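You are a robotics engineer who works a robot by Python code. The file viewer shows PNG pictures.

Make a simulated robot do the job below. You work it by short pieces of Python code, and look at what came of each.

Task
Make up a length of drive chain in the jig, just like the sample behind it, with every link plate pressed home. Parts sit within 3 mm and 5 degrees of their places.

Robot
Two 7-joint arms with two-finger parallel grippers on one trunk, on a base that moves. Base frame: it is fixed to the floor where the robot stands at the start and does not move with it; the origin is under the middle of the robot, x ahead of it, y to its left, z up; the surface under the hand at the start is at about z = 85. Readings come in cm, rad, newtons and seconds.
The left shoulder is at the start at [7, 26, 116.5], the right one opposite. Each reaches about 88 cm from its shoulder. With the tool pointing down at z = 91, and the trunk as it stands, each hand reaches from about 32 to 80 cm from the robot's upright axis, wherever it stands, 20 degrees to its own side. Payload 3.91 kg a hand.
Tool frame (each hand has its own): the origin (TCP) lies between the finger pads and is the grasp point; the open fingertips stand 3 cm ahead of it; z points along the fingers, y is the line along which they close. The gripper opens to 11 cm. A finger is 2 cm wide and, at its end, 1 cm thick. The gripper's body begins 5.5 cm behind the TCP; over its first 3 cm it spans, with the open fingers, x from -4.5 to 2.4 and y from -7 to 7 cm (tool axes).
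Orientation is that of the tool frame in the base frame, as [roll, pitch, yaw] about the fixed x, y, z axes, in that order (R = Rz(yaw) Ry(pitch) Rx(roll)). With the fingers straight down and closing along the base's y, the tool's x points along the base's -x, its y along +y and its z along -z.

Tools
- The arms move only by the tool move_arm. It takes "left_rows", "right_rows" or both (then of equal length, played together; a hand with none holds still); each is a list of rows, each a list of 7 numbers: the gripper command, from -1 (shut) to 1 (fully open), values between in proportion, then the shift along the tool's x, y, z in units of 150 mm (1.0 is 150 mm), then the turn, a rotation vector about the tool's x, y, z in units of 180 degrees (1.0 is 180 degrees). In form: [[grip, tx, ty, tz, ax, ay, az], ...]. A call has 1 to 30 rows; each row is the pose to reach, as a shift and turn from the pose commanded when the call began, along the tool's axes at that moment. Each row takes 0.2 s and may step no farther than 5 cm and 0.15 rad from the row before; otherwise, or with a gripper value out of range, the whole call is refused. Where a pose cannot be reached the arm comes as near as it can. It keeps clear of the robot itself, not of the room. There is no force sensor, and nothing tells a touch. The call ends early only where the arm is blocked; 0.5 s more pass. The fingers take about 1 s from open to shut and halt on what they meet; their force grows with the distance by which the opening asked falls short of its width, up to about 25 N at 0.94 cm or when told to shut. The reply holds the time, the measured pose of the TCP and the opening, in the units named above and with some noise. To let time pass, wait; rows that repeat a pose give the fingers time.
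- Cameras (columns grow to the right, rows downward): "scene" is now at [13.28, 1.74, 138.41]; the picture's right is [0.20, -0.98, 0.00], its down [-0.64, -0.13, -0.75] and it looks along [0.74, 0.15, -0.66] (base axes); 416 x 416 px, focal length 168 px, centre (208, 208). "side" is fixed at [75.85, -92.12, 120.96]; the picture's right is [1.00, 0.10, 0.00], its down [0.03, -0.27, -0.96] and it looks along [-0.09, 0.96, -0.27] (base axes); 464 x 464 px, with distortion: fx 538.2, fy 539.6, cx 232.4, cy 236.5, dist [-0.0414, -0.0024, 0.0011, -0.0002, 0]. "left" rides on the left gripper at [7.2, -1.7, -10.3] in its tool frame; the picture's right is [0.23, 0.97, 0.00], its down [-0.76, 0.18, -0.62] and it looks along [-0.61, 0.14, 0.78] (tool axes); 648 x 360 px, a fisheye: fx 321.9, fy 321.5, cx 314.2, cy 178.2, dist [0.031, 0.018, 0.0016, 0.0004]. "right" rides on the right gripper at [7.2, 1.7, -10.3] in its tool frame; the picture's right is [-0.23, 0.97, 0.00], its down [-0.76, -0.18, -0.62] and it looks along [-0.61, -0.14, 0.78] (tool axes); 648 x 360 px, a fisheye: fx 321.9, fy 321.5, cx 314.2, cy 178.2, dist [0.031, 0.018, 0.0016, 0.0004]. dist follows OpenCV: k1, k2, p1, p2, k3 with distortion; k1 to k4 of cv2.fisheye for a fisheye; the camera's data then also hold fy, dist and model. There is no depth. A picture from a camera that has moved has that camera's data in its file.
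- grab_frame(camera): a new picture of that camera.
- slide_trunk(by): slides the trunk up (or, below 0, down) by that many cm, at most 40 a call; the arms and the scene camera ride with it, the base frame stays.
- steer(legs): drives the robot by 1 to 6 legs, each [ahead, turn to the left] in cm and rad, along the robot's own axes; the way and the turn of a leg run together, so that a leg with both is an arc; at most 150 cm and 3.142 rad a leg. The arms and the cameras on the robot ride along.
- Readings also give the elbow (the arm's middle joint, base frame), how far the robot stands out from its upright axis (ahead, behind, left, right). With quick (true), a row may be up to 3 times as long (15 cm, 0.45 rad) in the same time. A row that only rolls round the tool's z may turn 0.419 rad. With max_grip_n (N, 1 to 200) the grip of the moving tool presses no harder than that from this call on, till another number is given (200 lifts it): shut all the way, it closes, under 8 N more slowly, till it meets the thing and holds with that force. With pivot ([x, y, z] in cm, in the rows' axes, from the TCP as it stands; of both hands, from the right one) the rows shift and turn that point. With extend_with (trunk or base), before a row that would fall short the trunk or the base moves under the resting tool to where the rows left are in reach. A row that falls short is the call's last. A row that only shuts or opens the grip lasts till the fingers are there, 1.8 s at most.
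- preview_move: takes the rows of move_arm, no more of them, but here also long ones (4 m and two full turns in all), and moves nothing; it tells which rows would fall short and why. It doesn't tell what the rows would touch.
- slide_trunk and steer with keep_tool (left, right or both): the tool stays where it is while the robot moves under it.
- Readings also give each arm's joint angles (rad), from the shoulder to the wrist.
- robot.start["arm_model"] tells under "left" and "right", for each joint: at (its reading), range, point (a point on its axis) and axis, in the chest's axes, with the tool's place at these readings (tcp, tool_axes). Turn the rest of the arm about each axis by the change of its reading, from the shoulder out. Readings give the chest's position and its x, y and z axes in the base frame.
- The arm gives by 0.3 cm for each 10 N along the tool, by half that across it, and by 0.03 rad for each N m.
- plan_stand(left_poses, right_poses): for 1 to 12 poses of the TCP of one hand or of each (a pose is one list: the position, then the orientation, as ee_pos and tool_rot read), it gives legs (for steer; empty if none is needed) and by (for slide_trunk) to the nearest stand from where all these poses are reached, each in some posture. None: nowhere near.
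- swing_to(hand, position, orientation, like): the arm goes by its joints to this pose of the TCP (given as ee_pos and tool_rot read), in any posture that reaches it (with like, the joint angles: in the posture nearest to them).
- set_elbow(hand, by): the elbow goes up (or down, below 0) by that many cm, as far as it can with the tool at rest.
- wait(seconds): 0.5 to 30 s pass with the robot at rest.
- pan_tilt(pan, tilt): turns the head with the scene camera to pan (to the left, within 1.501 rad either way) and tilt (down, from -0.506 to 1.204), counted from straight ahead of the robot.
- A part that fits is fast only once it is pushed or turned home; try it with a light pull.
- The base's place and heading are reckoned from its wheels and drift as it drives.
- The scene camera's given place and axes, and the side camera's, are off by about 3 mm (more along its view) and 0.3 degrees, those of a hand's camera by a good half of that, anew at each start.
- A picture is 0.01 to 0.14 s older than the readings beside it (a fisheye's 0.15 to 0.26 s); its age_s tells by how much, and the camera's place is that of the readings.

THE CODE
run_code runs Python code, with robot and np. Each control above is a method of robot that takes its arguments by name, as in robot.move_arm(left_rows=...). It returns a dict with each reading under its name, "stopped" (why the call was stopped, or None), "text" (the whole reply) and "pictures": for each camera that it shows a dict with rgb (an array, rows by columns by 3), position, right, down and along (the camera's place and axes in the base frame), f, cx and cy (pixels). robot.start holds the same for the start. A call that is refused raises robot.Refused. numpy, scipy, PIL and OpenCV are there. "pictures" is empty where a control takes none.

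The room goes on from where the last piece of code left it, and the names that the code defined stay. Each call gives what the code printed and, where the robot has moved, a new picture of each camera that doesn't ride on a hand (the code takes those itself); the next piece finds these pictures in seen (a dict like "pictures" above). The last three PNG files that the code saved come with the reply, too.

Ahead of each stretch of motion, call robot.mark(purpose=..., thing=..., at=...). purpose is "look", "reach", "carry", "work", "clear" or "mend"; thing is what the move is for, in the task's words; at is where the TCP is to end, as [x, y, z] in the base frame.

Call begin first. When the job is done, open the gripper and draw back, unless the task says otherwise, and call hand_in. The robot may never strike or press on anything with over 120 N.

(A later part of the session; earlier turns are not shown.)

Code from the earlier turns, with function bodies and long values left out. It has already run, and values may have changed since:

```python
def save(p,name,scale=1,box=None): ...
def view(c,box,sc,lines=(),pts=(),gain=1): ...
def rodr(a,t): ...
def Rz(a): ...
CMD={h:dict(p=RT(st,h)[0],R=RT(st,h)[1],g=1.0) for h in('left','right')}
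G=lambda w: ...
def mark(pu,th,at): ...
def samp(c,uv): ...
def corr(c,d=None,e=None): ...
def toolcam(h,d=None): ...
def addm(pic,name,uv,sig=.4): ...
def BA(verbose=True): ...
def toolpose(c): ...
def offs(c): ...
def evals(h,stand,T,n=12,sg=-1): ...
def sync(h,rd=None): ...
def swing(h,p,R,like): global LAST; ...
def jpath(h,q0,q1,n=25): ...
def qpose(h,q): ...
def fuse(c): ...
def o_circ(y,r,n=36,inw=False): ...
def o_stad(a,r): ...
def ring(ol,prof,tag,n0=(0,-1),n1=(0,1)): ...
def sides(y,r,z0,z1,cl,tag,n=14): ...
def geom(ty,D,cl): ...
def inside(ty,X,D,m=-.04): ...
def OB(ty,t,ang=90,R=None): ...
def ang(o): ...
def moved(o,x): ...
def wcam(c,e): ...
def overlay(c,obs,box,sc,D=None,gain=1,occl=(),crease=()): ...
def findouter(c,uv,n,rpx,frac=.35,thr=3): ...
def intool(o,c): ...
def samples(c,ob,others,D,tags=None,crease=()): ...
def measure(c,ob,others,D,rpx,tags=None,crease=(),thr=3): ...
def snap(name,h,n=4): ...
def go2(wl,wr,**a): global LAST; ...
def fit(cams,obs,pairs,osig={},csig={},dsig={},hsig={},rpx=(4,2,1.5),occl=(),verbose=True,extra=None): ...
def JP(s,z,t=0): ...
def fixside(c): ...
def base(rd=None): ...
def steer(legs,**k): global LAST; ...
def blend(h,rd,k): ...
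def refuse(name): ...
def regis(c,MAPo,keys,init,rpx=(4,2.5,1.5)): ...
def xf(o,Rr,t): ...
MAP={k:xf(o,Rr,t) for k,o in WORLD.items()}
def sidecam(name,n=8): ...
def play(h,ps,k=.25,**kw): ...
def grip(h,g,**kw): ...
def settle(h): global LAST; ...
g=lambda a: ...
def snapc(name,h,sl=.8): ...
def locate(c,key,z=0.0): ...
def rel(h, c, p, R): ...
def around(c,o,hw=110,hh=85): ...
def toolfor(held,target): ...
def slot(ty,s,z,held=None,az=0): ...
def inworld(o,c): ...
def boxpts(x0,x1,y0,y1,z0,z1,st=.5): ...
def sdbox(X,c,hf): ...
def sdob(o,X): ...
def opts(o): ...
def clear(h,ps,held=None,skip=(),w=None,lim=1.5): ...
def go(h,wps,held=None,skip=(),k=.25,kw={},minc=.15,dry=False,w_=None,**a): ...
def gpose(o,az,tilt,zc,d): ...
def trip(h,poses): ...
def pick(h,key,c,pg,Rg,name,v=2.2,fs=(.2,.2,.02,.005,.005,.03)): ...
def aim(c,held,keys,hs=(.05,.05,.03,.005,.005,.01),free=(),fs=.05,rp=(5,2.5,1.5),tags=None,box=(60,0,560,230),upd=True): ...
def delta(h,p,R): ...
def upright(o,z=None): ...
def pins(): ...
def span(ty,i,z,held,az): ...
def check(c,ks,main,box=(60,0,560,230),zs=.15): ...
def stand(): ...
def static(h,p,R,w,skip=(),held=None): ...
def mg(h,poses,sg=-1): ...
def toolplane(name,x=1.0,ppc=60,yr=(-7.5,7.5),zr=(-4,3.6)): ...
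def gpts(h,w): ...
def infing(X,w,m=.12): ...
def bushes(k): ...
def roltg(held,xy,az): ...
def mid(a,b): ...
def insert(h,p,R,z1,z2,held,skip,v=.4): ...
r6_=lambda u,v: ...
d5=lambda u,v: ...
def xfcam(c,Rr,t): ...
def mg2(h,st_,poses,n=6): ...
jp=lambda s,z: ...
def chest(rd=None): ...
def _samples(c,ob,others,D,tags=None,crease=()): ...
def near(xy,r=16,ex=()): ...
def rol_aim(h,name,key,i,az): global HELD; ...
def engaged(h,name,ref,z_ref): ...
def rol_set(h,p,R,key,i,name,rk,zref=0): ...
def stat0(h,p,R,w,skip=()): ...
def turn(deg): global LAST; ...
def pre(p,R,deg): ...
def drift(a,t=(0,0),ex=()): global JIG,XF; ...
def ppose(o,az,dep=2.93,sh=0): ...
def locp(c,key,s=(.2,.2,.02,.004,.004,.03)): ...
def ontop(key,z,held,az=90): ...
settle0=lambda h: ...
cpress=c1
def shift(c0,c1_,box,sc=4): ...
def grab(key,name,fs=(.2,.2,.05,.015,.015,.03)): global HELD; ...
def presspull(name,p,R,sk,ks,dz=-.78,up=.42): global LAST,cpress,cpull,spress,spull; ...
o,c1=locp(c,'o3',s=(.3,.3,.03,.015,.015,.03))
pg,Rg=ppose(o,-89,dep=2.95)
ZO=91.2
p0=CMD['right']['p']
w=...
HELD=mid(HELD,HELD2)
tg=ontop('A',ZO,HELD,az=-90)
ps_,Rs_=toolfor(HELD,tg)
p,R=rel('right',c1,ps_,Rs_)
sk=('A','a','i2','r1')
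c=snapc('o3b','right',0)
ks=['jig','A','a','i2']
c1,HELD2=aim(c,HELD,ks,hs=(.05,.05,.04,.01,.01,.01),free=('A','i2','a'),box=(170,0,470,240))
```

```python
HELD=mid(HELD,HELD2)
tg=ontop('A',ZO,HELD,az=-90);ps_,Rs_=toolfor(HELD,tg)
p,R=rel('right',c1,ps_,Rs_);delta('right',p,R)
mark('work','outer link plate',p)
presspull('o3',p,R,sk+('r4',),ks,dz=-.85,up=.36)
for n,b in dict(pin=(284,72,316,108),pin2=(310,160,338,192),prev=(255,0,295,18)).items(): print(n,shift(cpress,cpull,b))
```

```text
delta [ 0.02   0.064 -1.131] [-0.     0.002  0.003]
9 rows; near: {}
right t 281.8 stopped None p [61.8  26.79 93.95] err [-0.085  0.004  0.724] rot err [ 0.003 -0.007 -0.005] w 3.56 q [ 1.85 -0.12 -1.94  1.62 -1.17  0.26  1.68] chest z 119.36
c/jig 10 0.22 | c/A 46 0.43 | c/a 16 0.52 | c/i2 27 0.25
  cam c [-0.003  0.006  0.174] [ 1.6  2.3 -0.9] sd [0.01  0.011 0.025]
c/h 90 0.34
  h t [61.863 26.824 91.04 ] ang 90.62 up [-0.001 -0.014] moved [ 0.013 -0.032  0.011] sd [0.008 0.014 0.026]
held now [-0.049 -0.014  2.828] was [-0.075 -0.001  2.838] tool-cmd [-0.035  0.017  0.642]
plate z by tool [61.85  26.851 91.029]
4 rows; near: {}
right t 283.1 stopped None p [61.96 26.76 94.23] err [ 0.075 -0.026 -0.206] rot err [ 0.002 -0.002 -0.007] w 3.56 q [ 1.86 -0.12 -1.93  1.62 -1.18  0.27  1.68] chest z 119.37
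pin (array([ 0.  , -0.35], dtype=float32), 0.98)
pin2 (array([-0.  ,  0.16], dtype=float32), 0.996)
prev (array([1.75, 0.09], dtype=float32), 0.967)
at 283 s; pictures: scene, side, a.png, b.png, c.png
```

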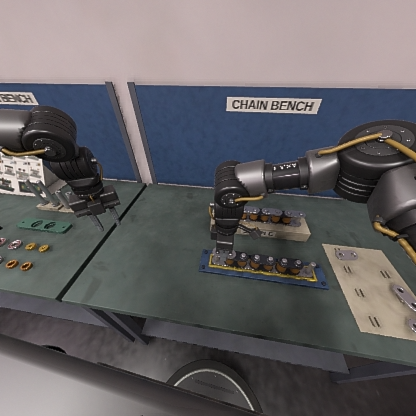

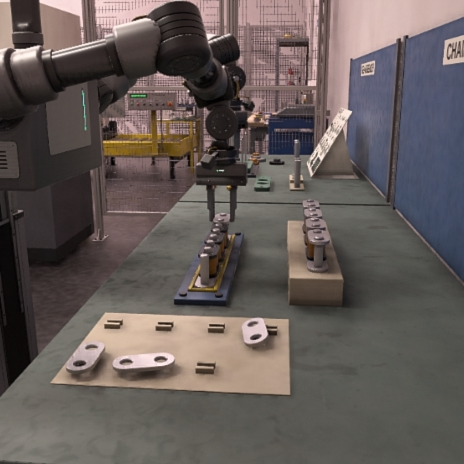

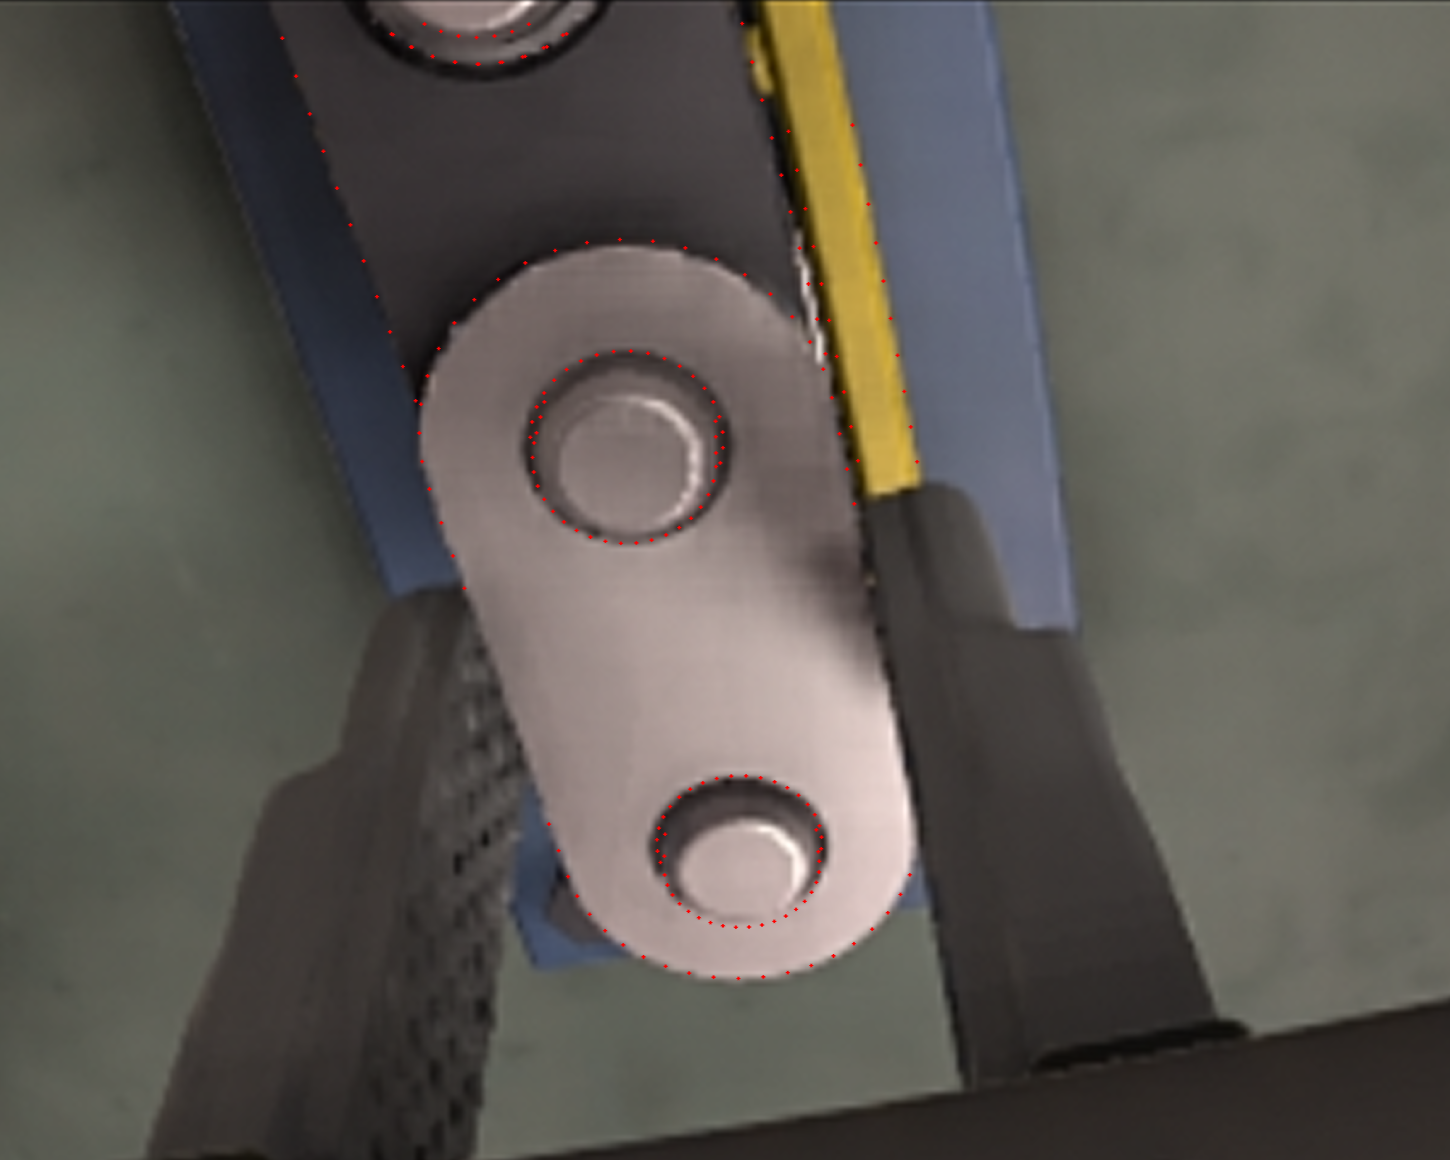

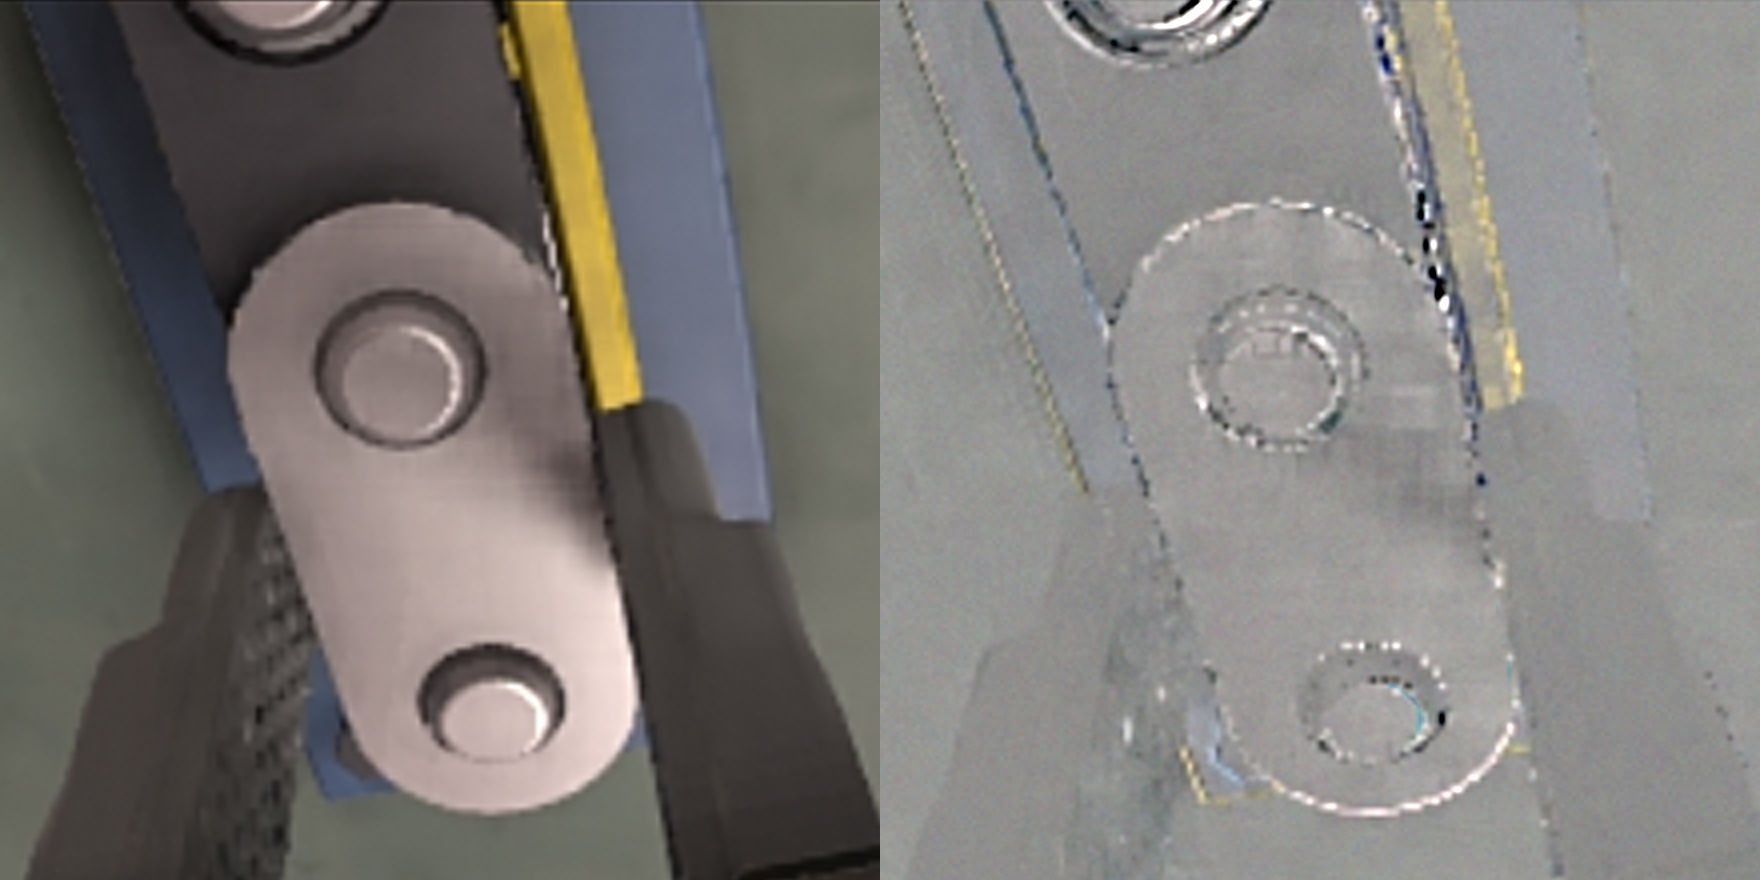

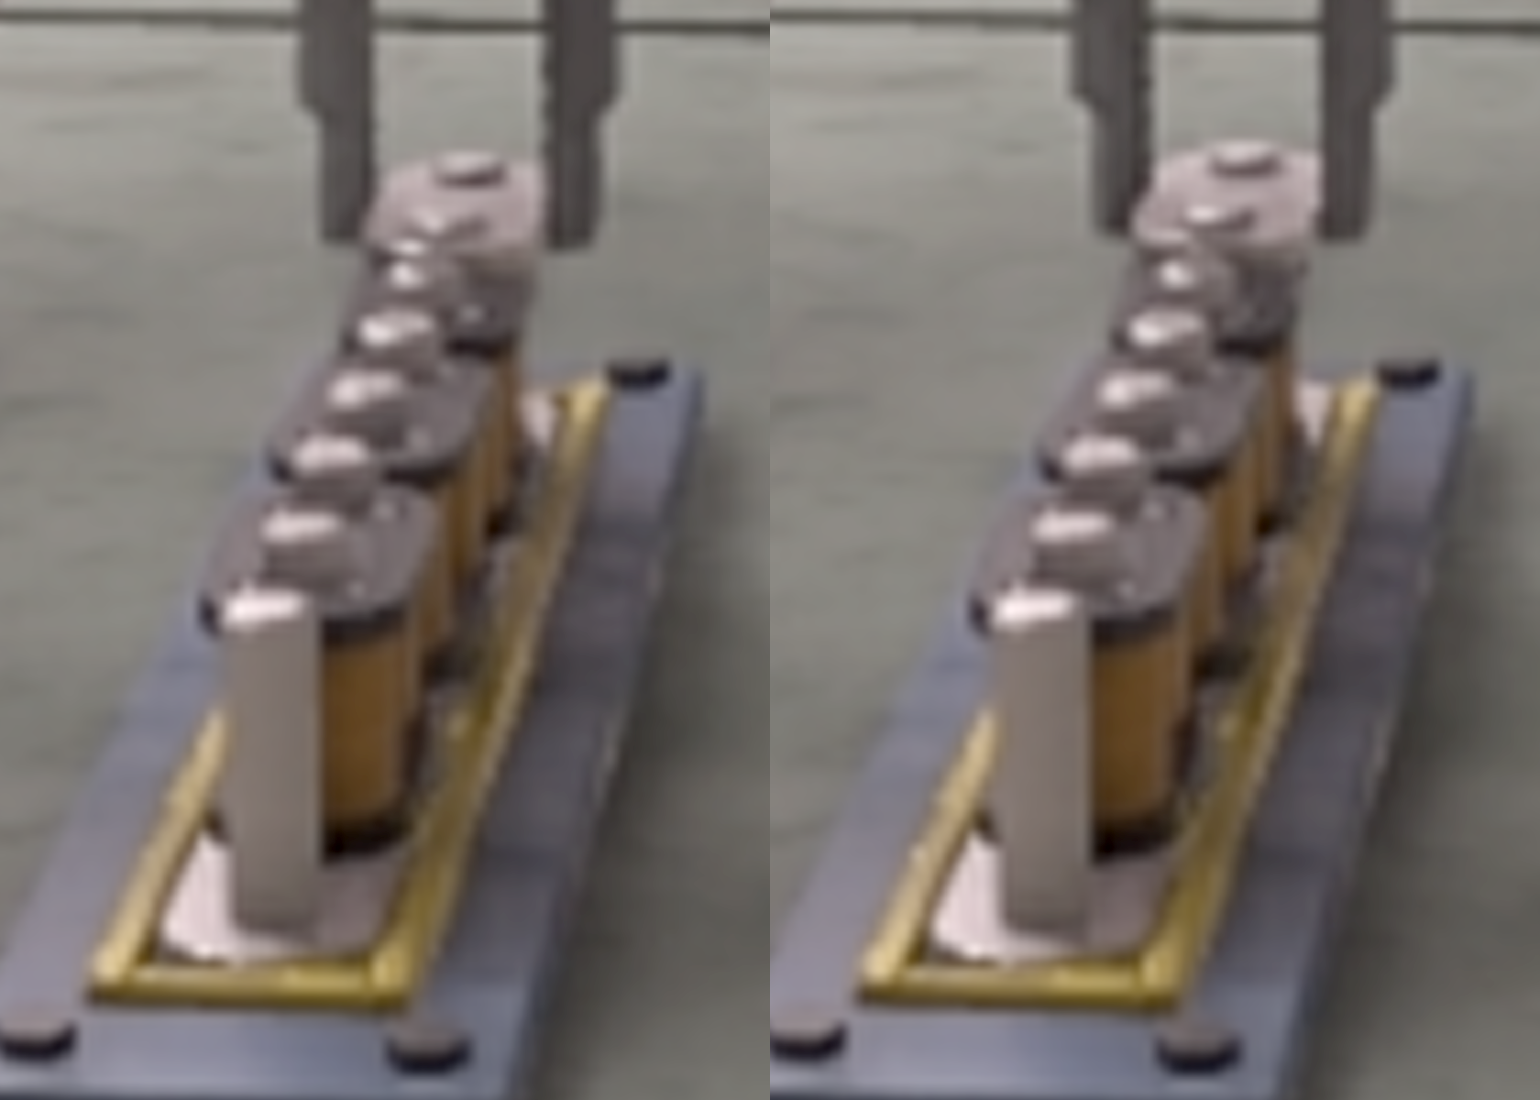

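```python
mark('clear','outer link plate',p+[0,0,3.2])
go('right',[dict(p=p+[0,0,-.28],v=.6)],HELD,sk,k=0)
grip('right',G(4.6))
ZO=91.1
MAP['o3']=ontop('A',ZO,HELD)
def lean(o,az,less,low=85.22,w=4.25):
    pg,Rg=ppose(o,az,dep=3.)
    Rg=max([rodr(Rg[:,0],s_*np.radians(less))@Rg for s_ in(-1,1)],key=lambda R_:-R_[2,2])
    pg=o['t']+o['R'][:,2]*.28-Rg[:,2]*2.72
    X=gpts('right',w)@Rg.T+pg;d=(low-X[:,2].min())/-Rg[2,2];print('back by',d,'tool tilt',np.degrees(np.arccos(-Rg[2,2])))
    return pg-Rg[:,2]*d,Rg
o=MAP['o4'];pg,Rg=lean(o,-81,5)
mark('reach','outer link plate',pg)
w=[dict(p=p+[0,0,3.0],v=2.5),dict(p=[62.3,18,99.5]),dict(p=[64,-3,99]),dict(p=pg-Rg[:,2]*7+[0,3,0],R=Rg),dict(p=pg-Rg[:,2]*4.2),dict(p=pg-Rg[:,2]*2,v=1.3)]
go('right',w,skip=('o3',))
settle('right')
c=snapc('o4h','right',0);s=sidecam('s_o4')
o,c1=locp(c,'o4',s=(.25,.25,.08,.03,.03,.03))
save(overlay(c1,[o],around(c,o),6),'a.png');save(overlay(s,[o],(210,280,310,360),10),'b.png')
```

```text
3 rows; near: {'r4': (1.41, 3)}
right t 283.9 stopped None p [61.89 26.94 94.12] err [0.005 0.154 0.324] rot err [-0.006 -0.008 -0.005] w 3.56 q [ 1.86 -0.13 -1.95  1.61 -1.16  0.27  1.69] chest z 119.36
right t 284.7 stopped None p [61.95 26.83 93.86] err [0.065 0.044 0.064] rot err [-0.    -0.006 -0.005] w 4.56 q [ 1.86 -0.12 -1.95  1.62 -1.16  0.26  1.69] chest z 119.33
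back by 0.11567699655692854 tool tilt 12.548904626726117
17 rows; near: {'a': (1.49, 1), 'r1': (1.43, 1), 'i2': (0.76, 1), 'o4': (1.49, 17)}
right t 288.5 stopped None p [ 70.99 -19.31  90.7 ] err [-0.073 -0.059 -0.08 ] rot err [ 0.004  0.    -0.001] w 4.56 q [ 1.85  0.87 -2.18  1.58 -0.98  0.07  0.51] chest z 119.27
c/o4 139 0.36
  o4 t [ 72.227 -19.015  85.685] ang 99.35 up [-0.287 -0.077] moved [ 0.049  0.044 -0.107] sd [0.013 0.019 0.054]
  cam c [0.   0.   0.06] [0. 0. 0.] sd [0.   0.   0.05]
at 289 s; pictures: scene, side, a.png, b.png
```

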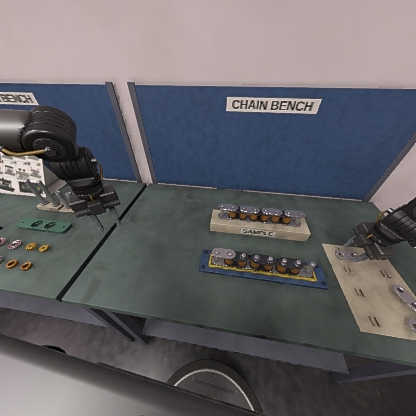

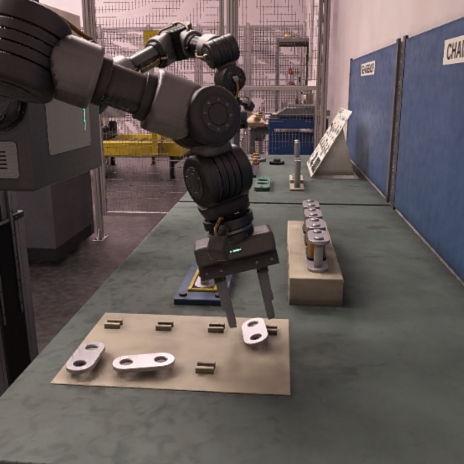

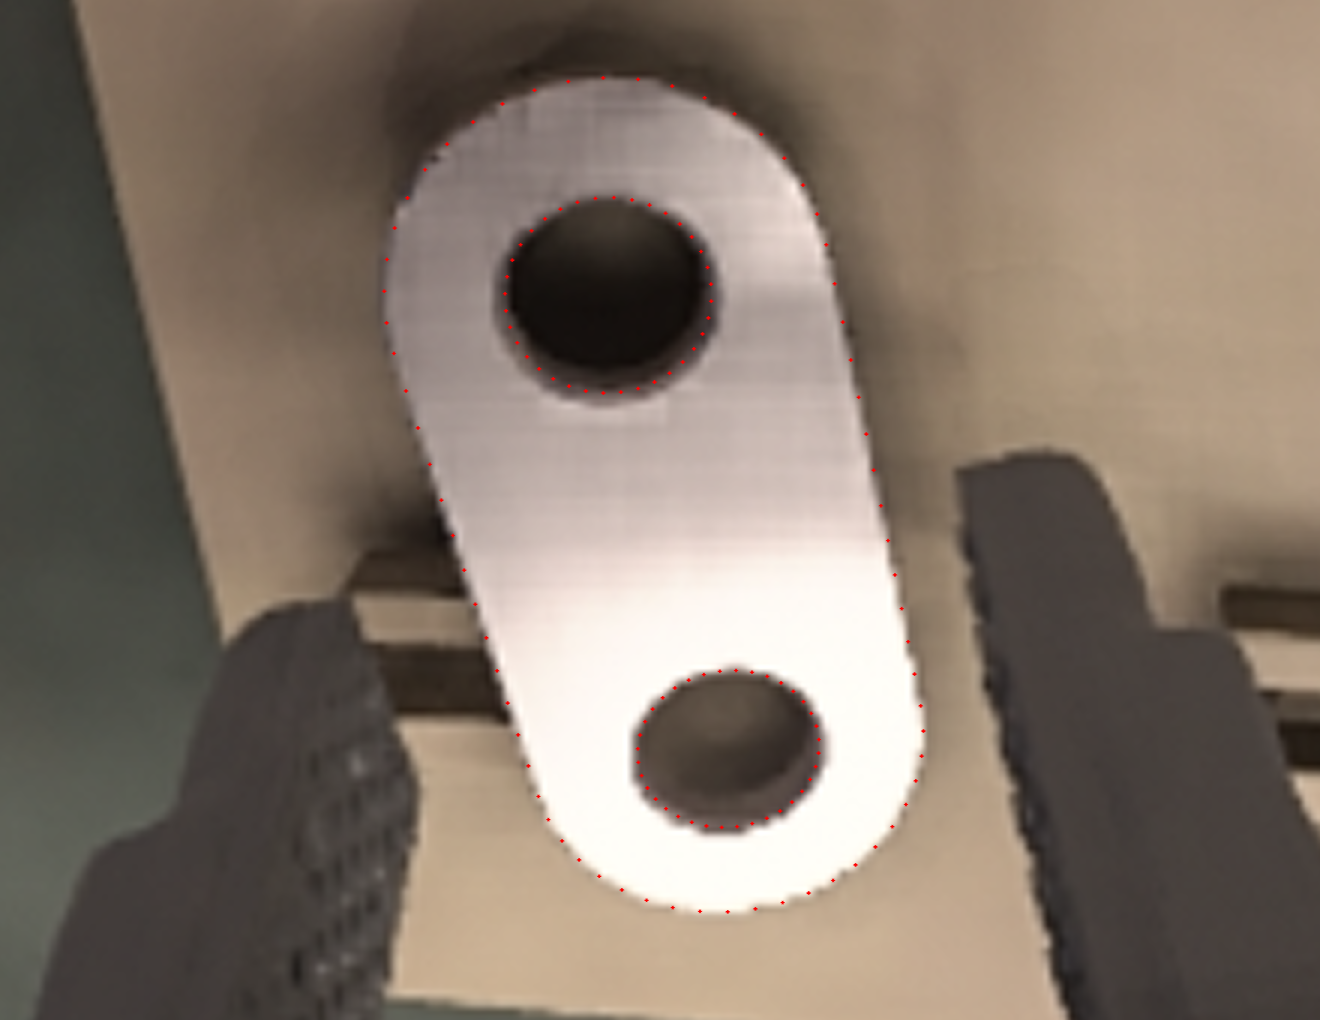

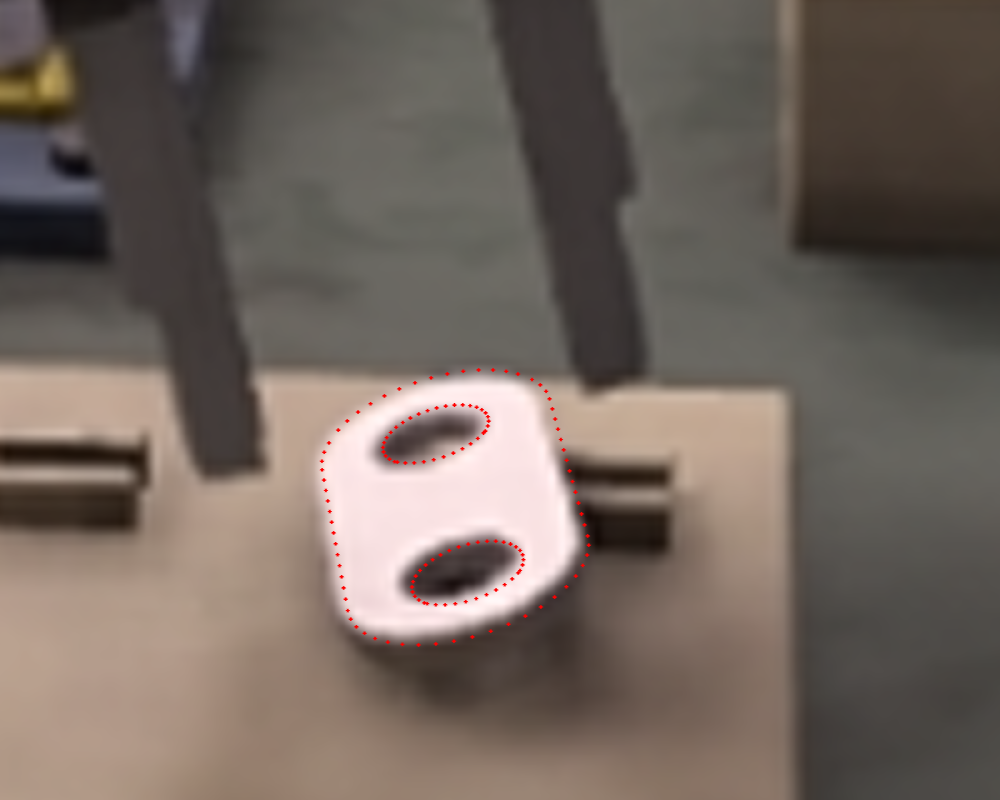

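```python
a_=ang(o);Rp=Rz(a_-90)@rodr([0,1,0],-np.radians(17.2));MAP['o4']=dict(o,t=np.array([72.2,-19.03,85.8]),R=Rp)
O,C,D=fit({'c':c},{'o4':MAP['o4']},[('c','o4')],{'o4':(.2,.2,0,0,0,.02)},{'c':[0,0,.01,0,0,0]},rpx=(3,2,1.5));o=MAP['o4']=O['o4'];c1=C['c']
pg,Rg=lean(o,-81,4.7);print(pg,c1['tp'])
p,R=rel('right',c1,pg,Rg);delta('right',p,R)
go('right',[dict(p=p-R[:,2]*.9,R=R,g=G(4.25),v=1.2),dict(p=p,v=.8)],skip=('o4',),minc=.1)
grab('o4','o4g',fs=(.2,.2,.05,.04,.04,.03))
s=sidecam('s_o4g');save(view(s,(210,280,310,360),10),'b.png')
```

```text
c/o4 140 0.49
  o4 t [ 72.161 -19.117  85.8  ] ang 98.35 up [-0.293 -0.043] moved [-0.039 -0.084  0.   ] sd [0.007 0.008 0.   ]
  cam c [0.    0.    0.001] [0. 0. 0.] sd [0.    0.    0.009]
back by 0.10474152655561772 tool tilt 12.50000000000003
[ 71.474 -19.218  88.825] [ 71.025 -19.289  90.742]
delta [ 0.449  0.071 -1.917] [-0.003  0.001 -0.009]
4 rows; near: {'table': (0.23, 4)}
right t 290.1 stopped None p [ 71.37 -19.22  88.95] err [-0.113 -0.02   0.115] rot err [-0.005 -0.002 -0.001] w 4.26 q [ 1.81  0.85 -2.18  1.56 -0.96  0.05  0.52] chest z 119.27
right t 291.1 stopped None p [ 71.42 -19.22  88.94] err [-0.035 -0.015  0.076] rot err [-0.004 -0.002 -0.001] w 3.59 q [ 1.81  0.85 -2.18  1.55 -0.96  0.05  0.52] chest z 119.27
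c/o4 116 0.37
  o4 t [ 72.191 -19.023  85.752] ang 99.56 up [-0.305 -0.066] moved [ 0.023  0.083 -0.051] sd [0.014 0.019 0.04 ]
  cam c [0.    0.    0.051] [0. 0. 0.] sd [0.   0.   0.04]
held [-0.097 -0.043  3.294] [ 0.025  0.097 -0.995] [-1.     0.017 -0.024]
at 291 s; pictures: scene, side, a.png, b.png
```

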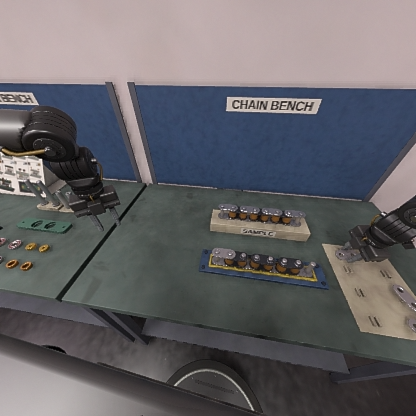

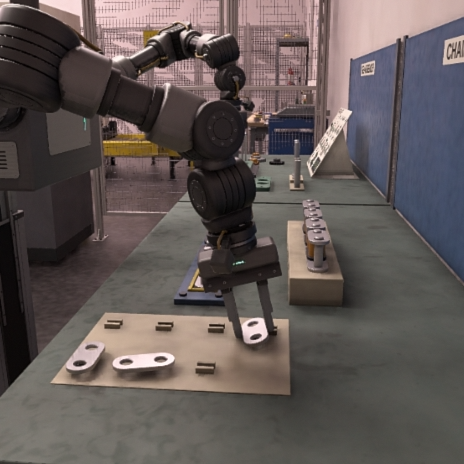

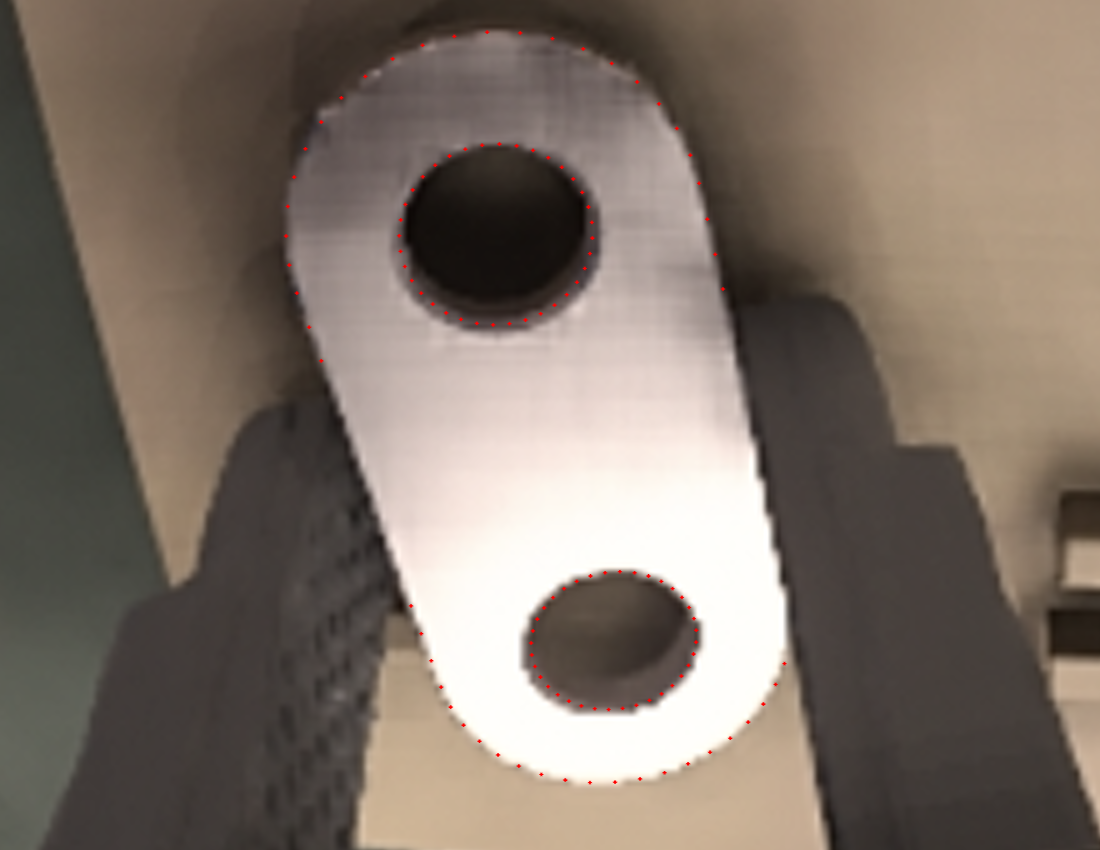

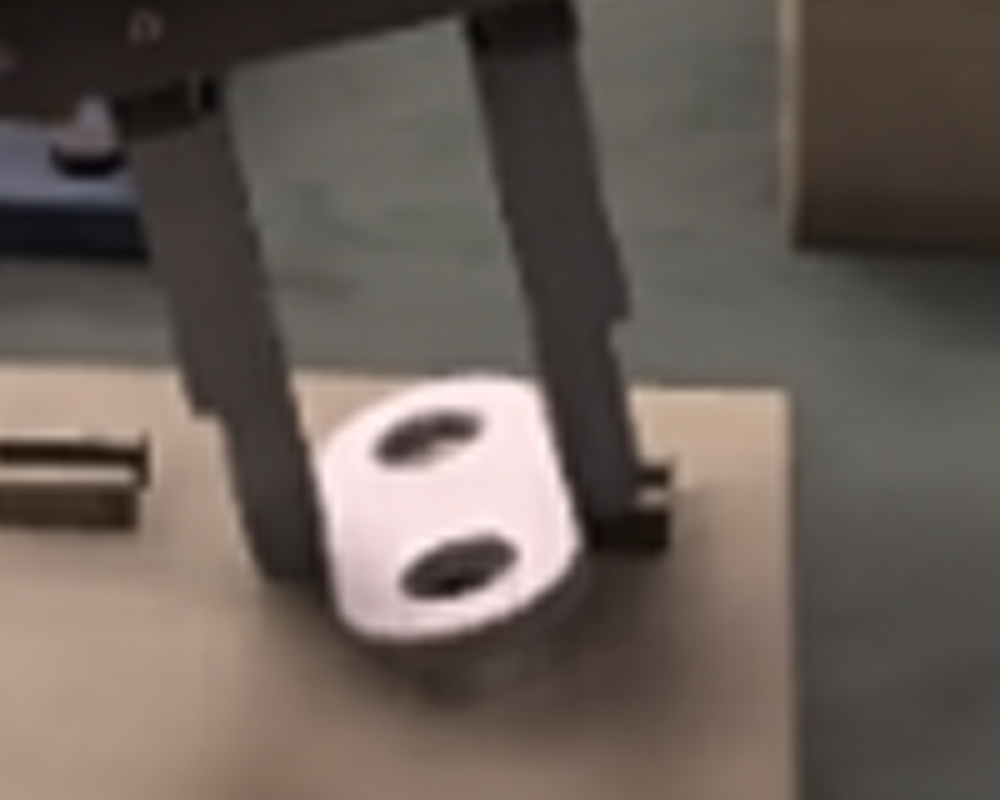

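```python
o4=MAP.pop('o4');cg=RAW['o4g'] if 'RAW' in globals() else None
cg=snapc('o4g2','right',0)
tg=ontop('C',ZO,HELD,az=-90);p,R=toolfor(HELD,tg)
mark('carry','outer link plate',p)
p0=CMD['right']['p']
go('right',[dict(p=p0+[0,0,1.3],v=.7)],HELD,minc=.05)
c=snapc('o4l','right',.5)
hw=inworld(HELD,c);O,C,D=fit({'c':c},{'h':hw},[('c','h')],{'h':(.1,.1,.1,.04,.04,.02)},rpx=(3,2,1.5));HELD2=intool(O['h'],c);print('held',HELD2['t'],HELD2['R'][:,2],HELD2['R'][:,1])
b=(200,0,420,220);d=np.clip(128+3*(view(c,b,4).astype(int)-view(cg,b,4).astype(int)),0,255).astype(np.uint8)
save(np.hstack([overlay(c,[O['h']],b,4),d]),'a.png')
s=sidecam('s_o4l');save(view(s,(210,280,310,360),10),'b.png')
```

```text
4 rows; near: {'table': (0.19, 1)}
right t 292.3 stopped None p [ 71.49 -19.22  90.13] err [ 0.04  -0.013 -0.045] rot err [-0.003 -0.002 -0.001] w 3.59 q [ 1.83  0.85 -2.17  1.56 -0.98  0.06  0.52] chest z 119.27
c/h 113 0.32
  h t [ 72.25  -18.962  86.878] ang 99.88 up [-0.318 -0.079] moved [ 0.014  0.036 -0.069] sd [0.013 0.02  0.039]
held [-0.136 -0.055  3.364] [ 0.037  0.113 -0.993] [-0.999  0.021 -0.035]
at 292 s; pictures: scene, side, a.png, b.png
```

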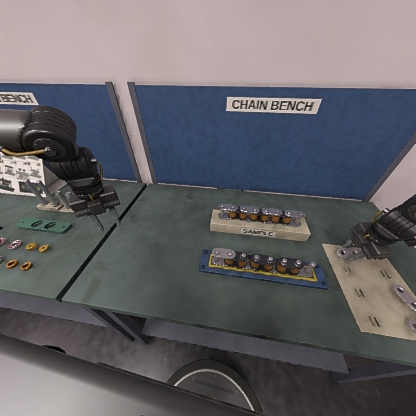

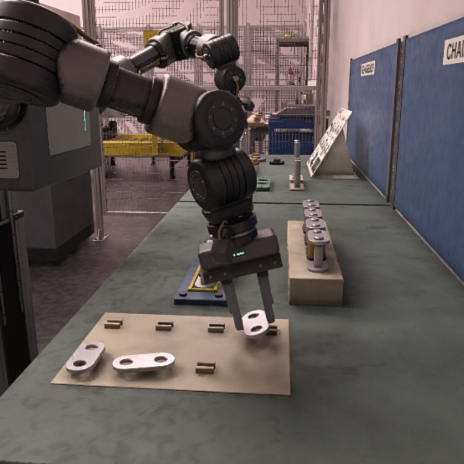

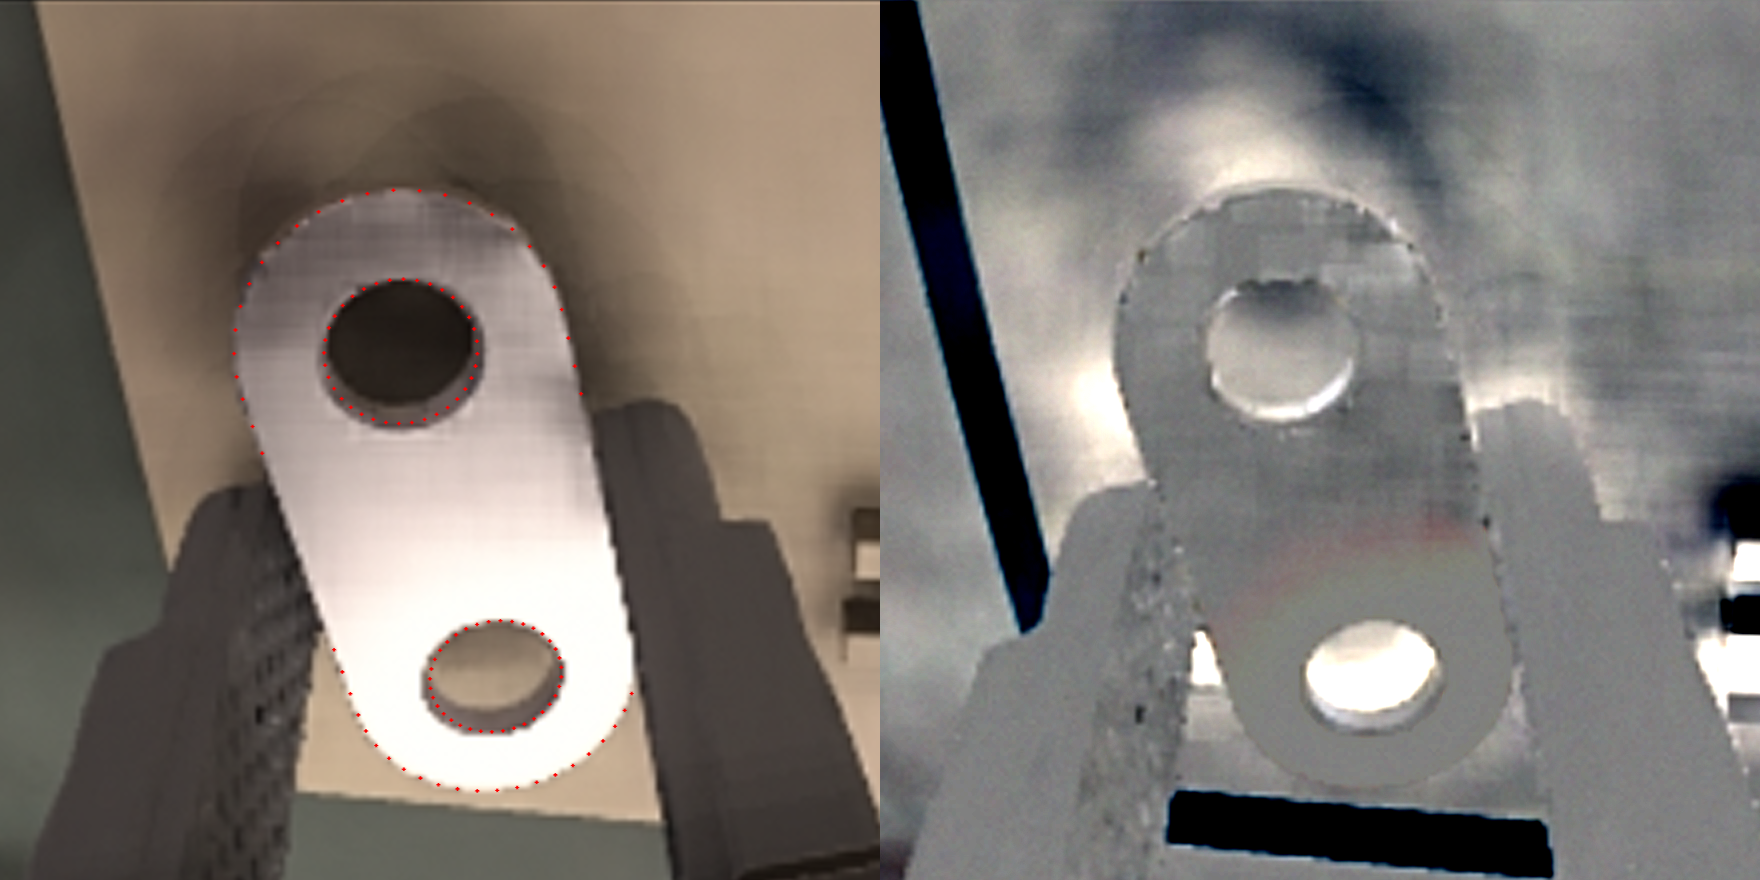

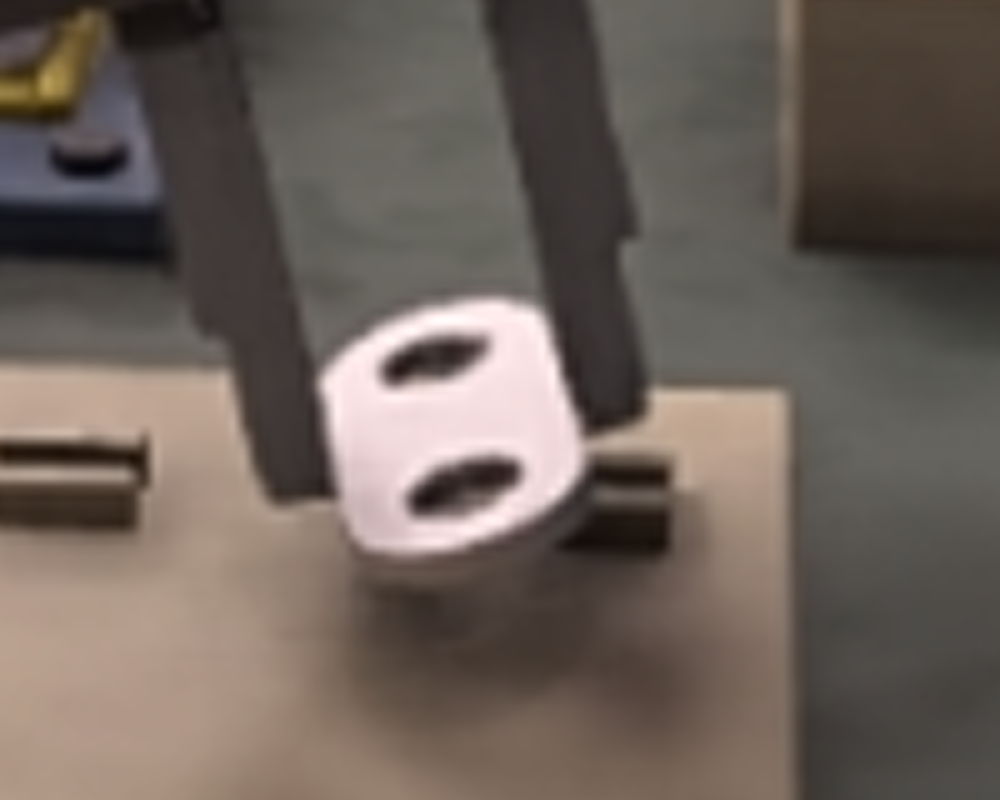

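```python
up=np.array([.012,.09,-1]);up/=np.linalg.norm(up);yv=HELD['R'][:,1]-up*(HELD['R'][:,1]@up);yv/=np.linalg.norm(yv)
H0=dict(HELD,t=np.array([-.07,-.03,3.24]),R=np.stack([np.cross(yv,up),yv,up],1))
O,C,D=fit({'c':c},{'h':inworld(H0,c)},[('c','h')],{'h':(.1,.1,.005,.002,.002,.02)},rpx=(3,2,1.5));HELD=intool(O['h'],c);print('held',HELD['t'],HELD['R'][:,2],HELD['R'][:,1])
tg=ontop('C',ZO,HELD,az=-90);p,R=toolfor(HELD,tg);print(p,R)
p0=CMD['right']['p']
w=[dict(p=p0+[-.3,.5,2],v=2),dict(p=p0+[-5,7,8.3],R=R,v=3.2),dict(p=p+[0,-7,4.8],v=3.5),dict(p=p+[0,0,4.2],v=3),dict(p=p+[0,0,1.9],v=.9)]
go('right',w,HELD)
settle('right')
c=snapc('o4a','right',0)
ks=['jig','A','C','a','b','i2','i1','o3','D']
c1,HELD2=aim(c,HELD,ks,hs=(.05,.05,.01,.004,.004,.01),free=('C','i1','b','i2','a'),box=(120,0,520,240))
```

```text
c/h 115 0.52
  h t [ 72.194 -19.036  86.994] ang 99.27 up [-0.3   -0.052] moved [-0.015 -0.002  0.   ] sd [0.007 0.007 0.005]
held [-0.07  -0.016  3.236] [ 0.012  0.09  -0.996] [-1.     0.015 -0.011]
[62.202 17.85  94.325] [[-0.01  -0.996 -0.09 ]
 [-1.     0.011 -0.011]
 [ 0.012  0.09  -0.996]]
18 rows; near: {'C': (0.86, 18)}
right t 296.3 stopped None p [62.33 17.71 96.28] err [ 0.128 -0.14   0.055] rot err [ 0.004  0.002 -0.002] w 3.59 q [ 1.89  0.11 -1.93  1.74 -1.21  0.35  1.58] chest z 119.32
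c/jig 12 0.12 | c/A 9 0.52 | c/C 19 0.73 | c/a 0 -1.00 | c/b 10 0.57 | c/i2 4 0.11 | c/i1 24 0.16 | c/o3 21 0.48 | c/D 3 0.42
  C t [61.944 17.872 86.25 ] ang 90.36 up [0. 0.] moved [ 0.017 -0.011  0.   ] sd [0.031 0.023 0.   ]
  i1 t [61.972 13.382 90.5  ] ang -91.21 up [0. 0.] moved [-0.072 -0.059  0.   ] sd [0.02  0.022 0.   ]
  b t [62.025 13.413 86.81 ] ang 88.94 up [0. 0.] moved [-0.019 -0.028  0.   ] sd [0.035 0.023 0.   ]
  i2 t [61.975 22.341 90.52 ] ang 91.87 up [0. 0.] moved [0.038 0.001 0.   ] sd [0.024 0.05  0.   ]
  a t [61.954 22.37  86.81 ] ang 91.67 up [0. 0.] moved [0. 0. 0.] sd [0.05 0.05 0.  ]
  cam c [-0.104 -0.03  -0.033] [-1.   2.   3.6] sd [0.022 0.025 0.039]
c/h 119 0.35
  h t [61.914 17.728 93.025] ang 90.00 up [ 0.003 -0.004] moved [ 0.016 -0.045 -0.001] sd [0.005 0.008 0.009]
held now [-0.026 -0.032  3.236] was [-0.07  -0.016  3.236] tool-cmd [-0.07  -0.063  0.001]
at 297 s; pictures: scene, side, a.png
```

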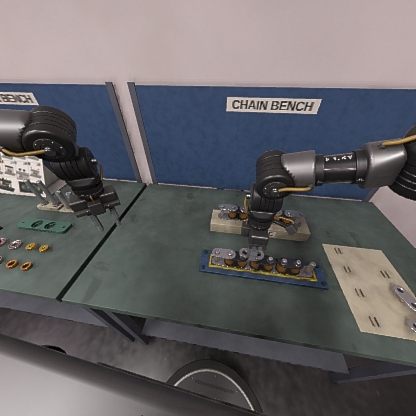

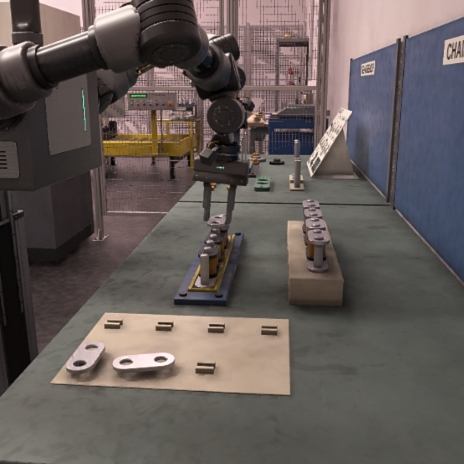

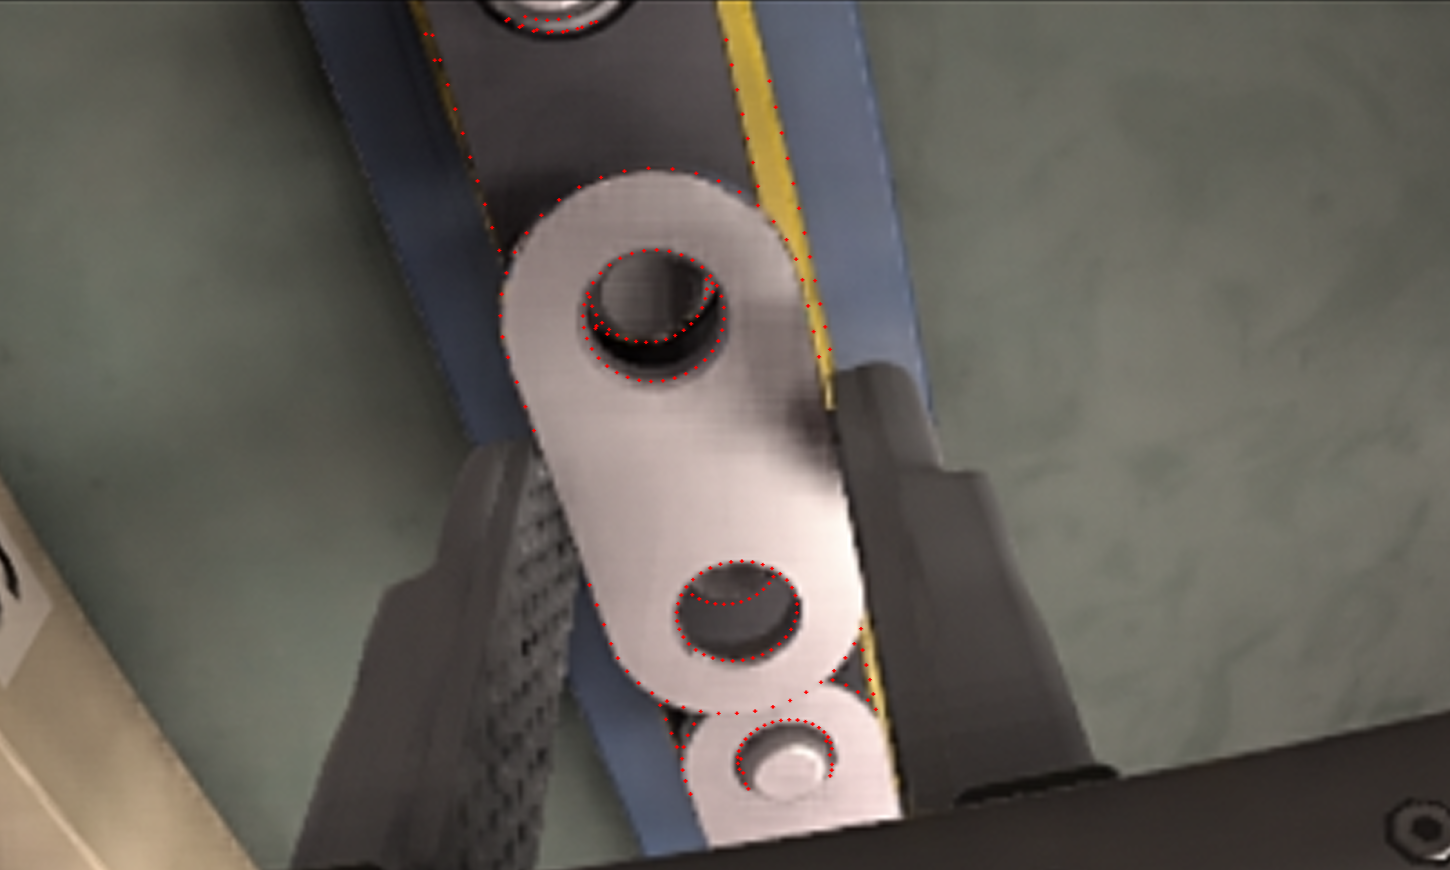

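```python
HELD=mid(HELD,HELD2)
tg=ontop('C',ZO,HELD,az=-90);ps_,Rs_=toolfor(HELD,tg)
p,R=rel('right',c1,ps_,Rs_);delta('right',p,R)
sk=('C','a','b','i2','i1','r4','r6')
insert('right',p,R,1.75,1.25,HELD,sk,v=.3)
settle('right')
c=snapc('o4b','right',0)
ks=['jig','A','C','b','i2','i1','o3']
c1,HELD2=aim(c,HELD,ks,hs=(.05,.05,.01,.004,.004,.01),free=('C','i1','b','i2','A','o3'),box=(170,0,470,240))
s=sidecam('s_o4b');save(overlay(s,[inworld(HELD2,c1)],(185,185,255,265),12,gain=1.3),'b.png')
```

```text
delta [ 0.028  0.133 -1.924] [-0.003 -0.003  0.003]
4 rows; near: {'o3': (1.11, 4)}
right t 297.8 stopped None p [62.23 17.88 95.68] err [-0.051 -0.049  0.105] rot err [-0.003  0.003  0.003] w 3.59 q [ 1.88  0.1  -1.94  1.73 -1.21  0.34  1.57] chest z 119.37
c/jig 11 0.14 | c/A 2 0.22 | c/C 20 0.52 | c/b 7 0.34 | c/i2 5 0.25 | c/i1 22 0.26 | c/o3 29 0.29
  C t [61.939 17.81  86.25 ] ang 90.43 up [0. 0.] moved [-0.005 -0.063  0.   ] sd [0.03  0.029 0.   ]
  i1 t [61.957 13.371 90.5  ] ang -91.43 up [0. 0.] moved [-0.015 -0.01   0.   ] sd [0.021 0.03  0.   ]
  b t [61.98  13.398 86.81 ] ang 88.84 up [0. 0.] moved [-0.045 -0.015  0.   ] sd [0.039 0.031 0.   ]
  i2 t [61.953 22.341 90.52 ] ang 91.90 up [0. 0.] moved [-0.022 -0.001  0.   ] sd [0.03 0.05 0.  ]
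  A t [61.815 26.795 86.25 ] ang 90.70 up [0. 0.] moved [-0.032  0.002  0.   ] sd [0.034 0.05  0.   ]
  o3 t [61.849 26.881 91.1  ] ang -89.18 up [0. 0.] moved [0.001 0.088 0.   ] sd [0.03  0.034 0.   ]
  cam c [-0.028 -0.022 -0.081] [-1.6  1.9  0.9] sd [0.024 0.033 0.044]
c/h 120 0.36
  h t [61.981 17.841 92.313] ang 90.18 up [0.001 0.002] moved [ 0.006 -0.016  0.001] sd [0.006 0.008 0.009]
held now [-0.033 -0.03   3.235] was [-0.048 -0.024  3.236] tool-cmd [-0.025 -0.051 -0.052]
at 298 s; pictures: scene, side, a.png, b.png
```

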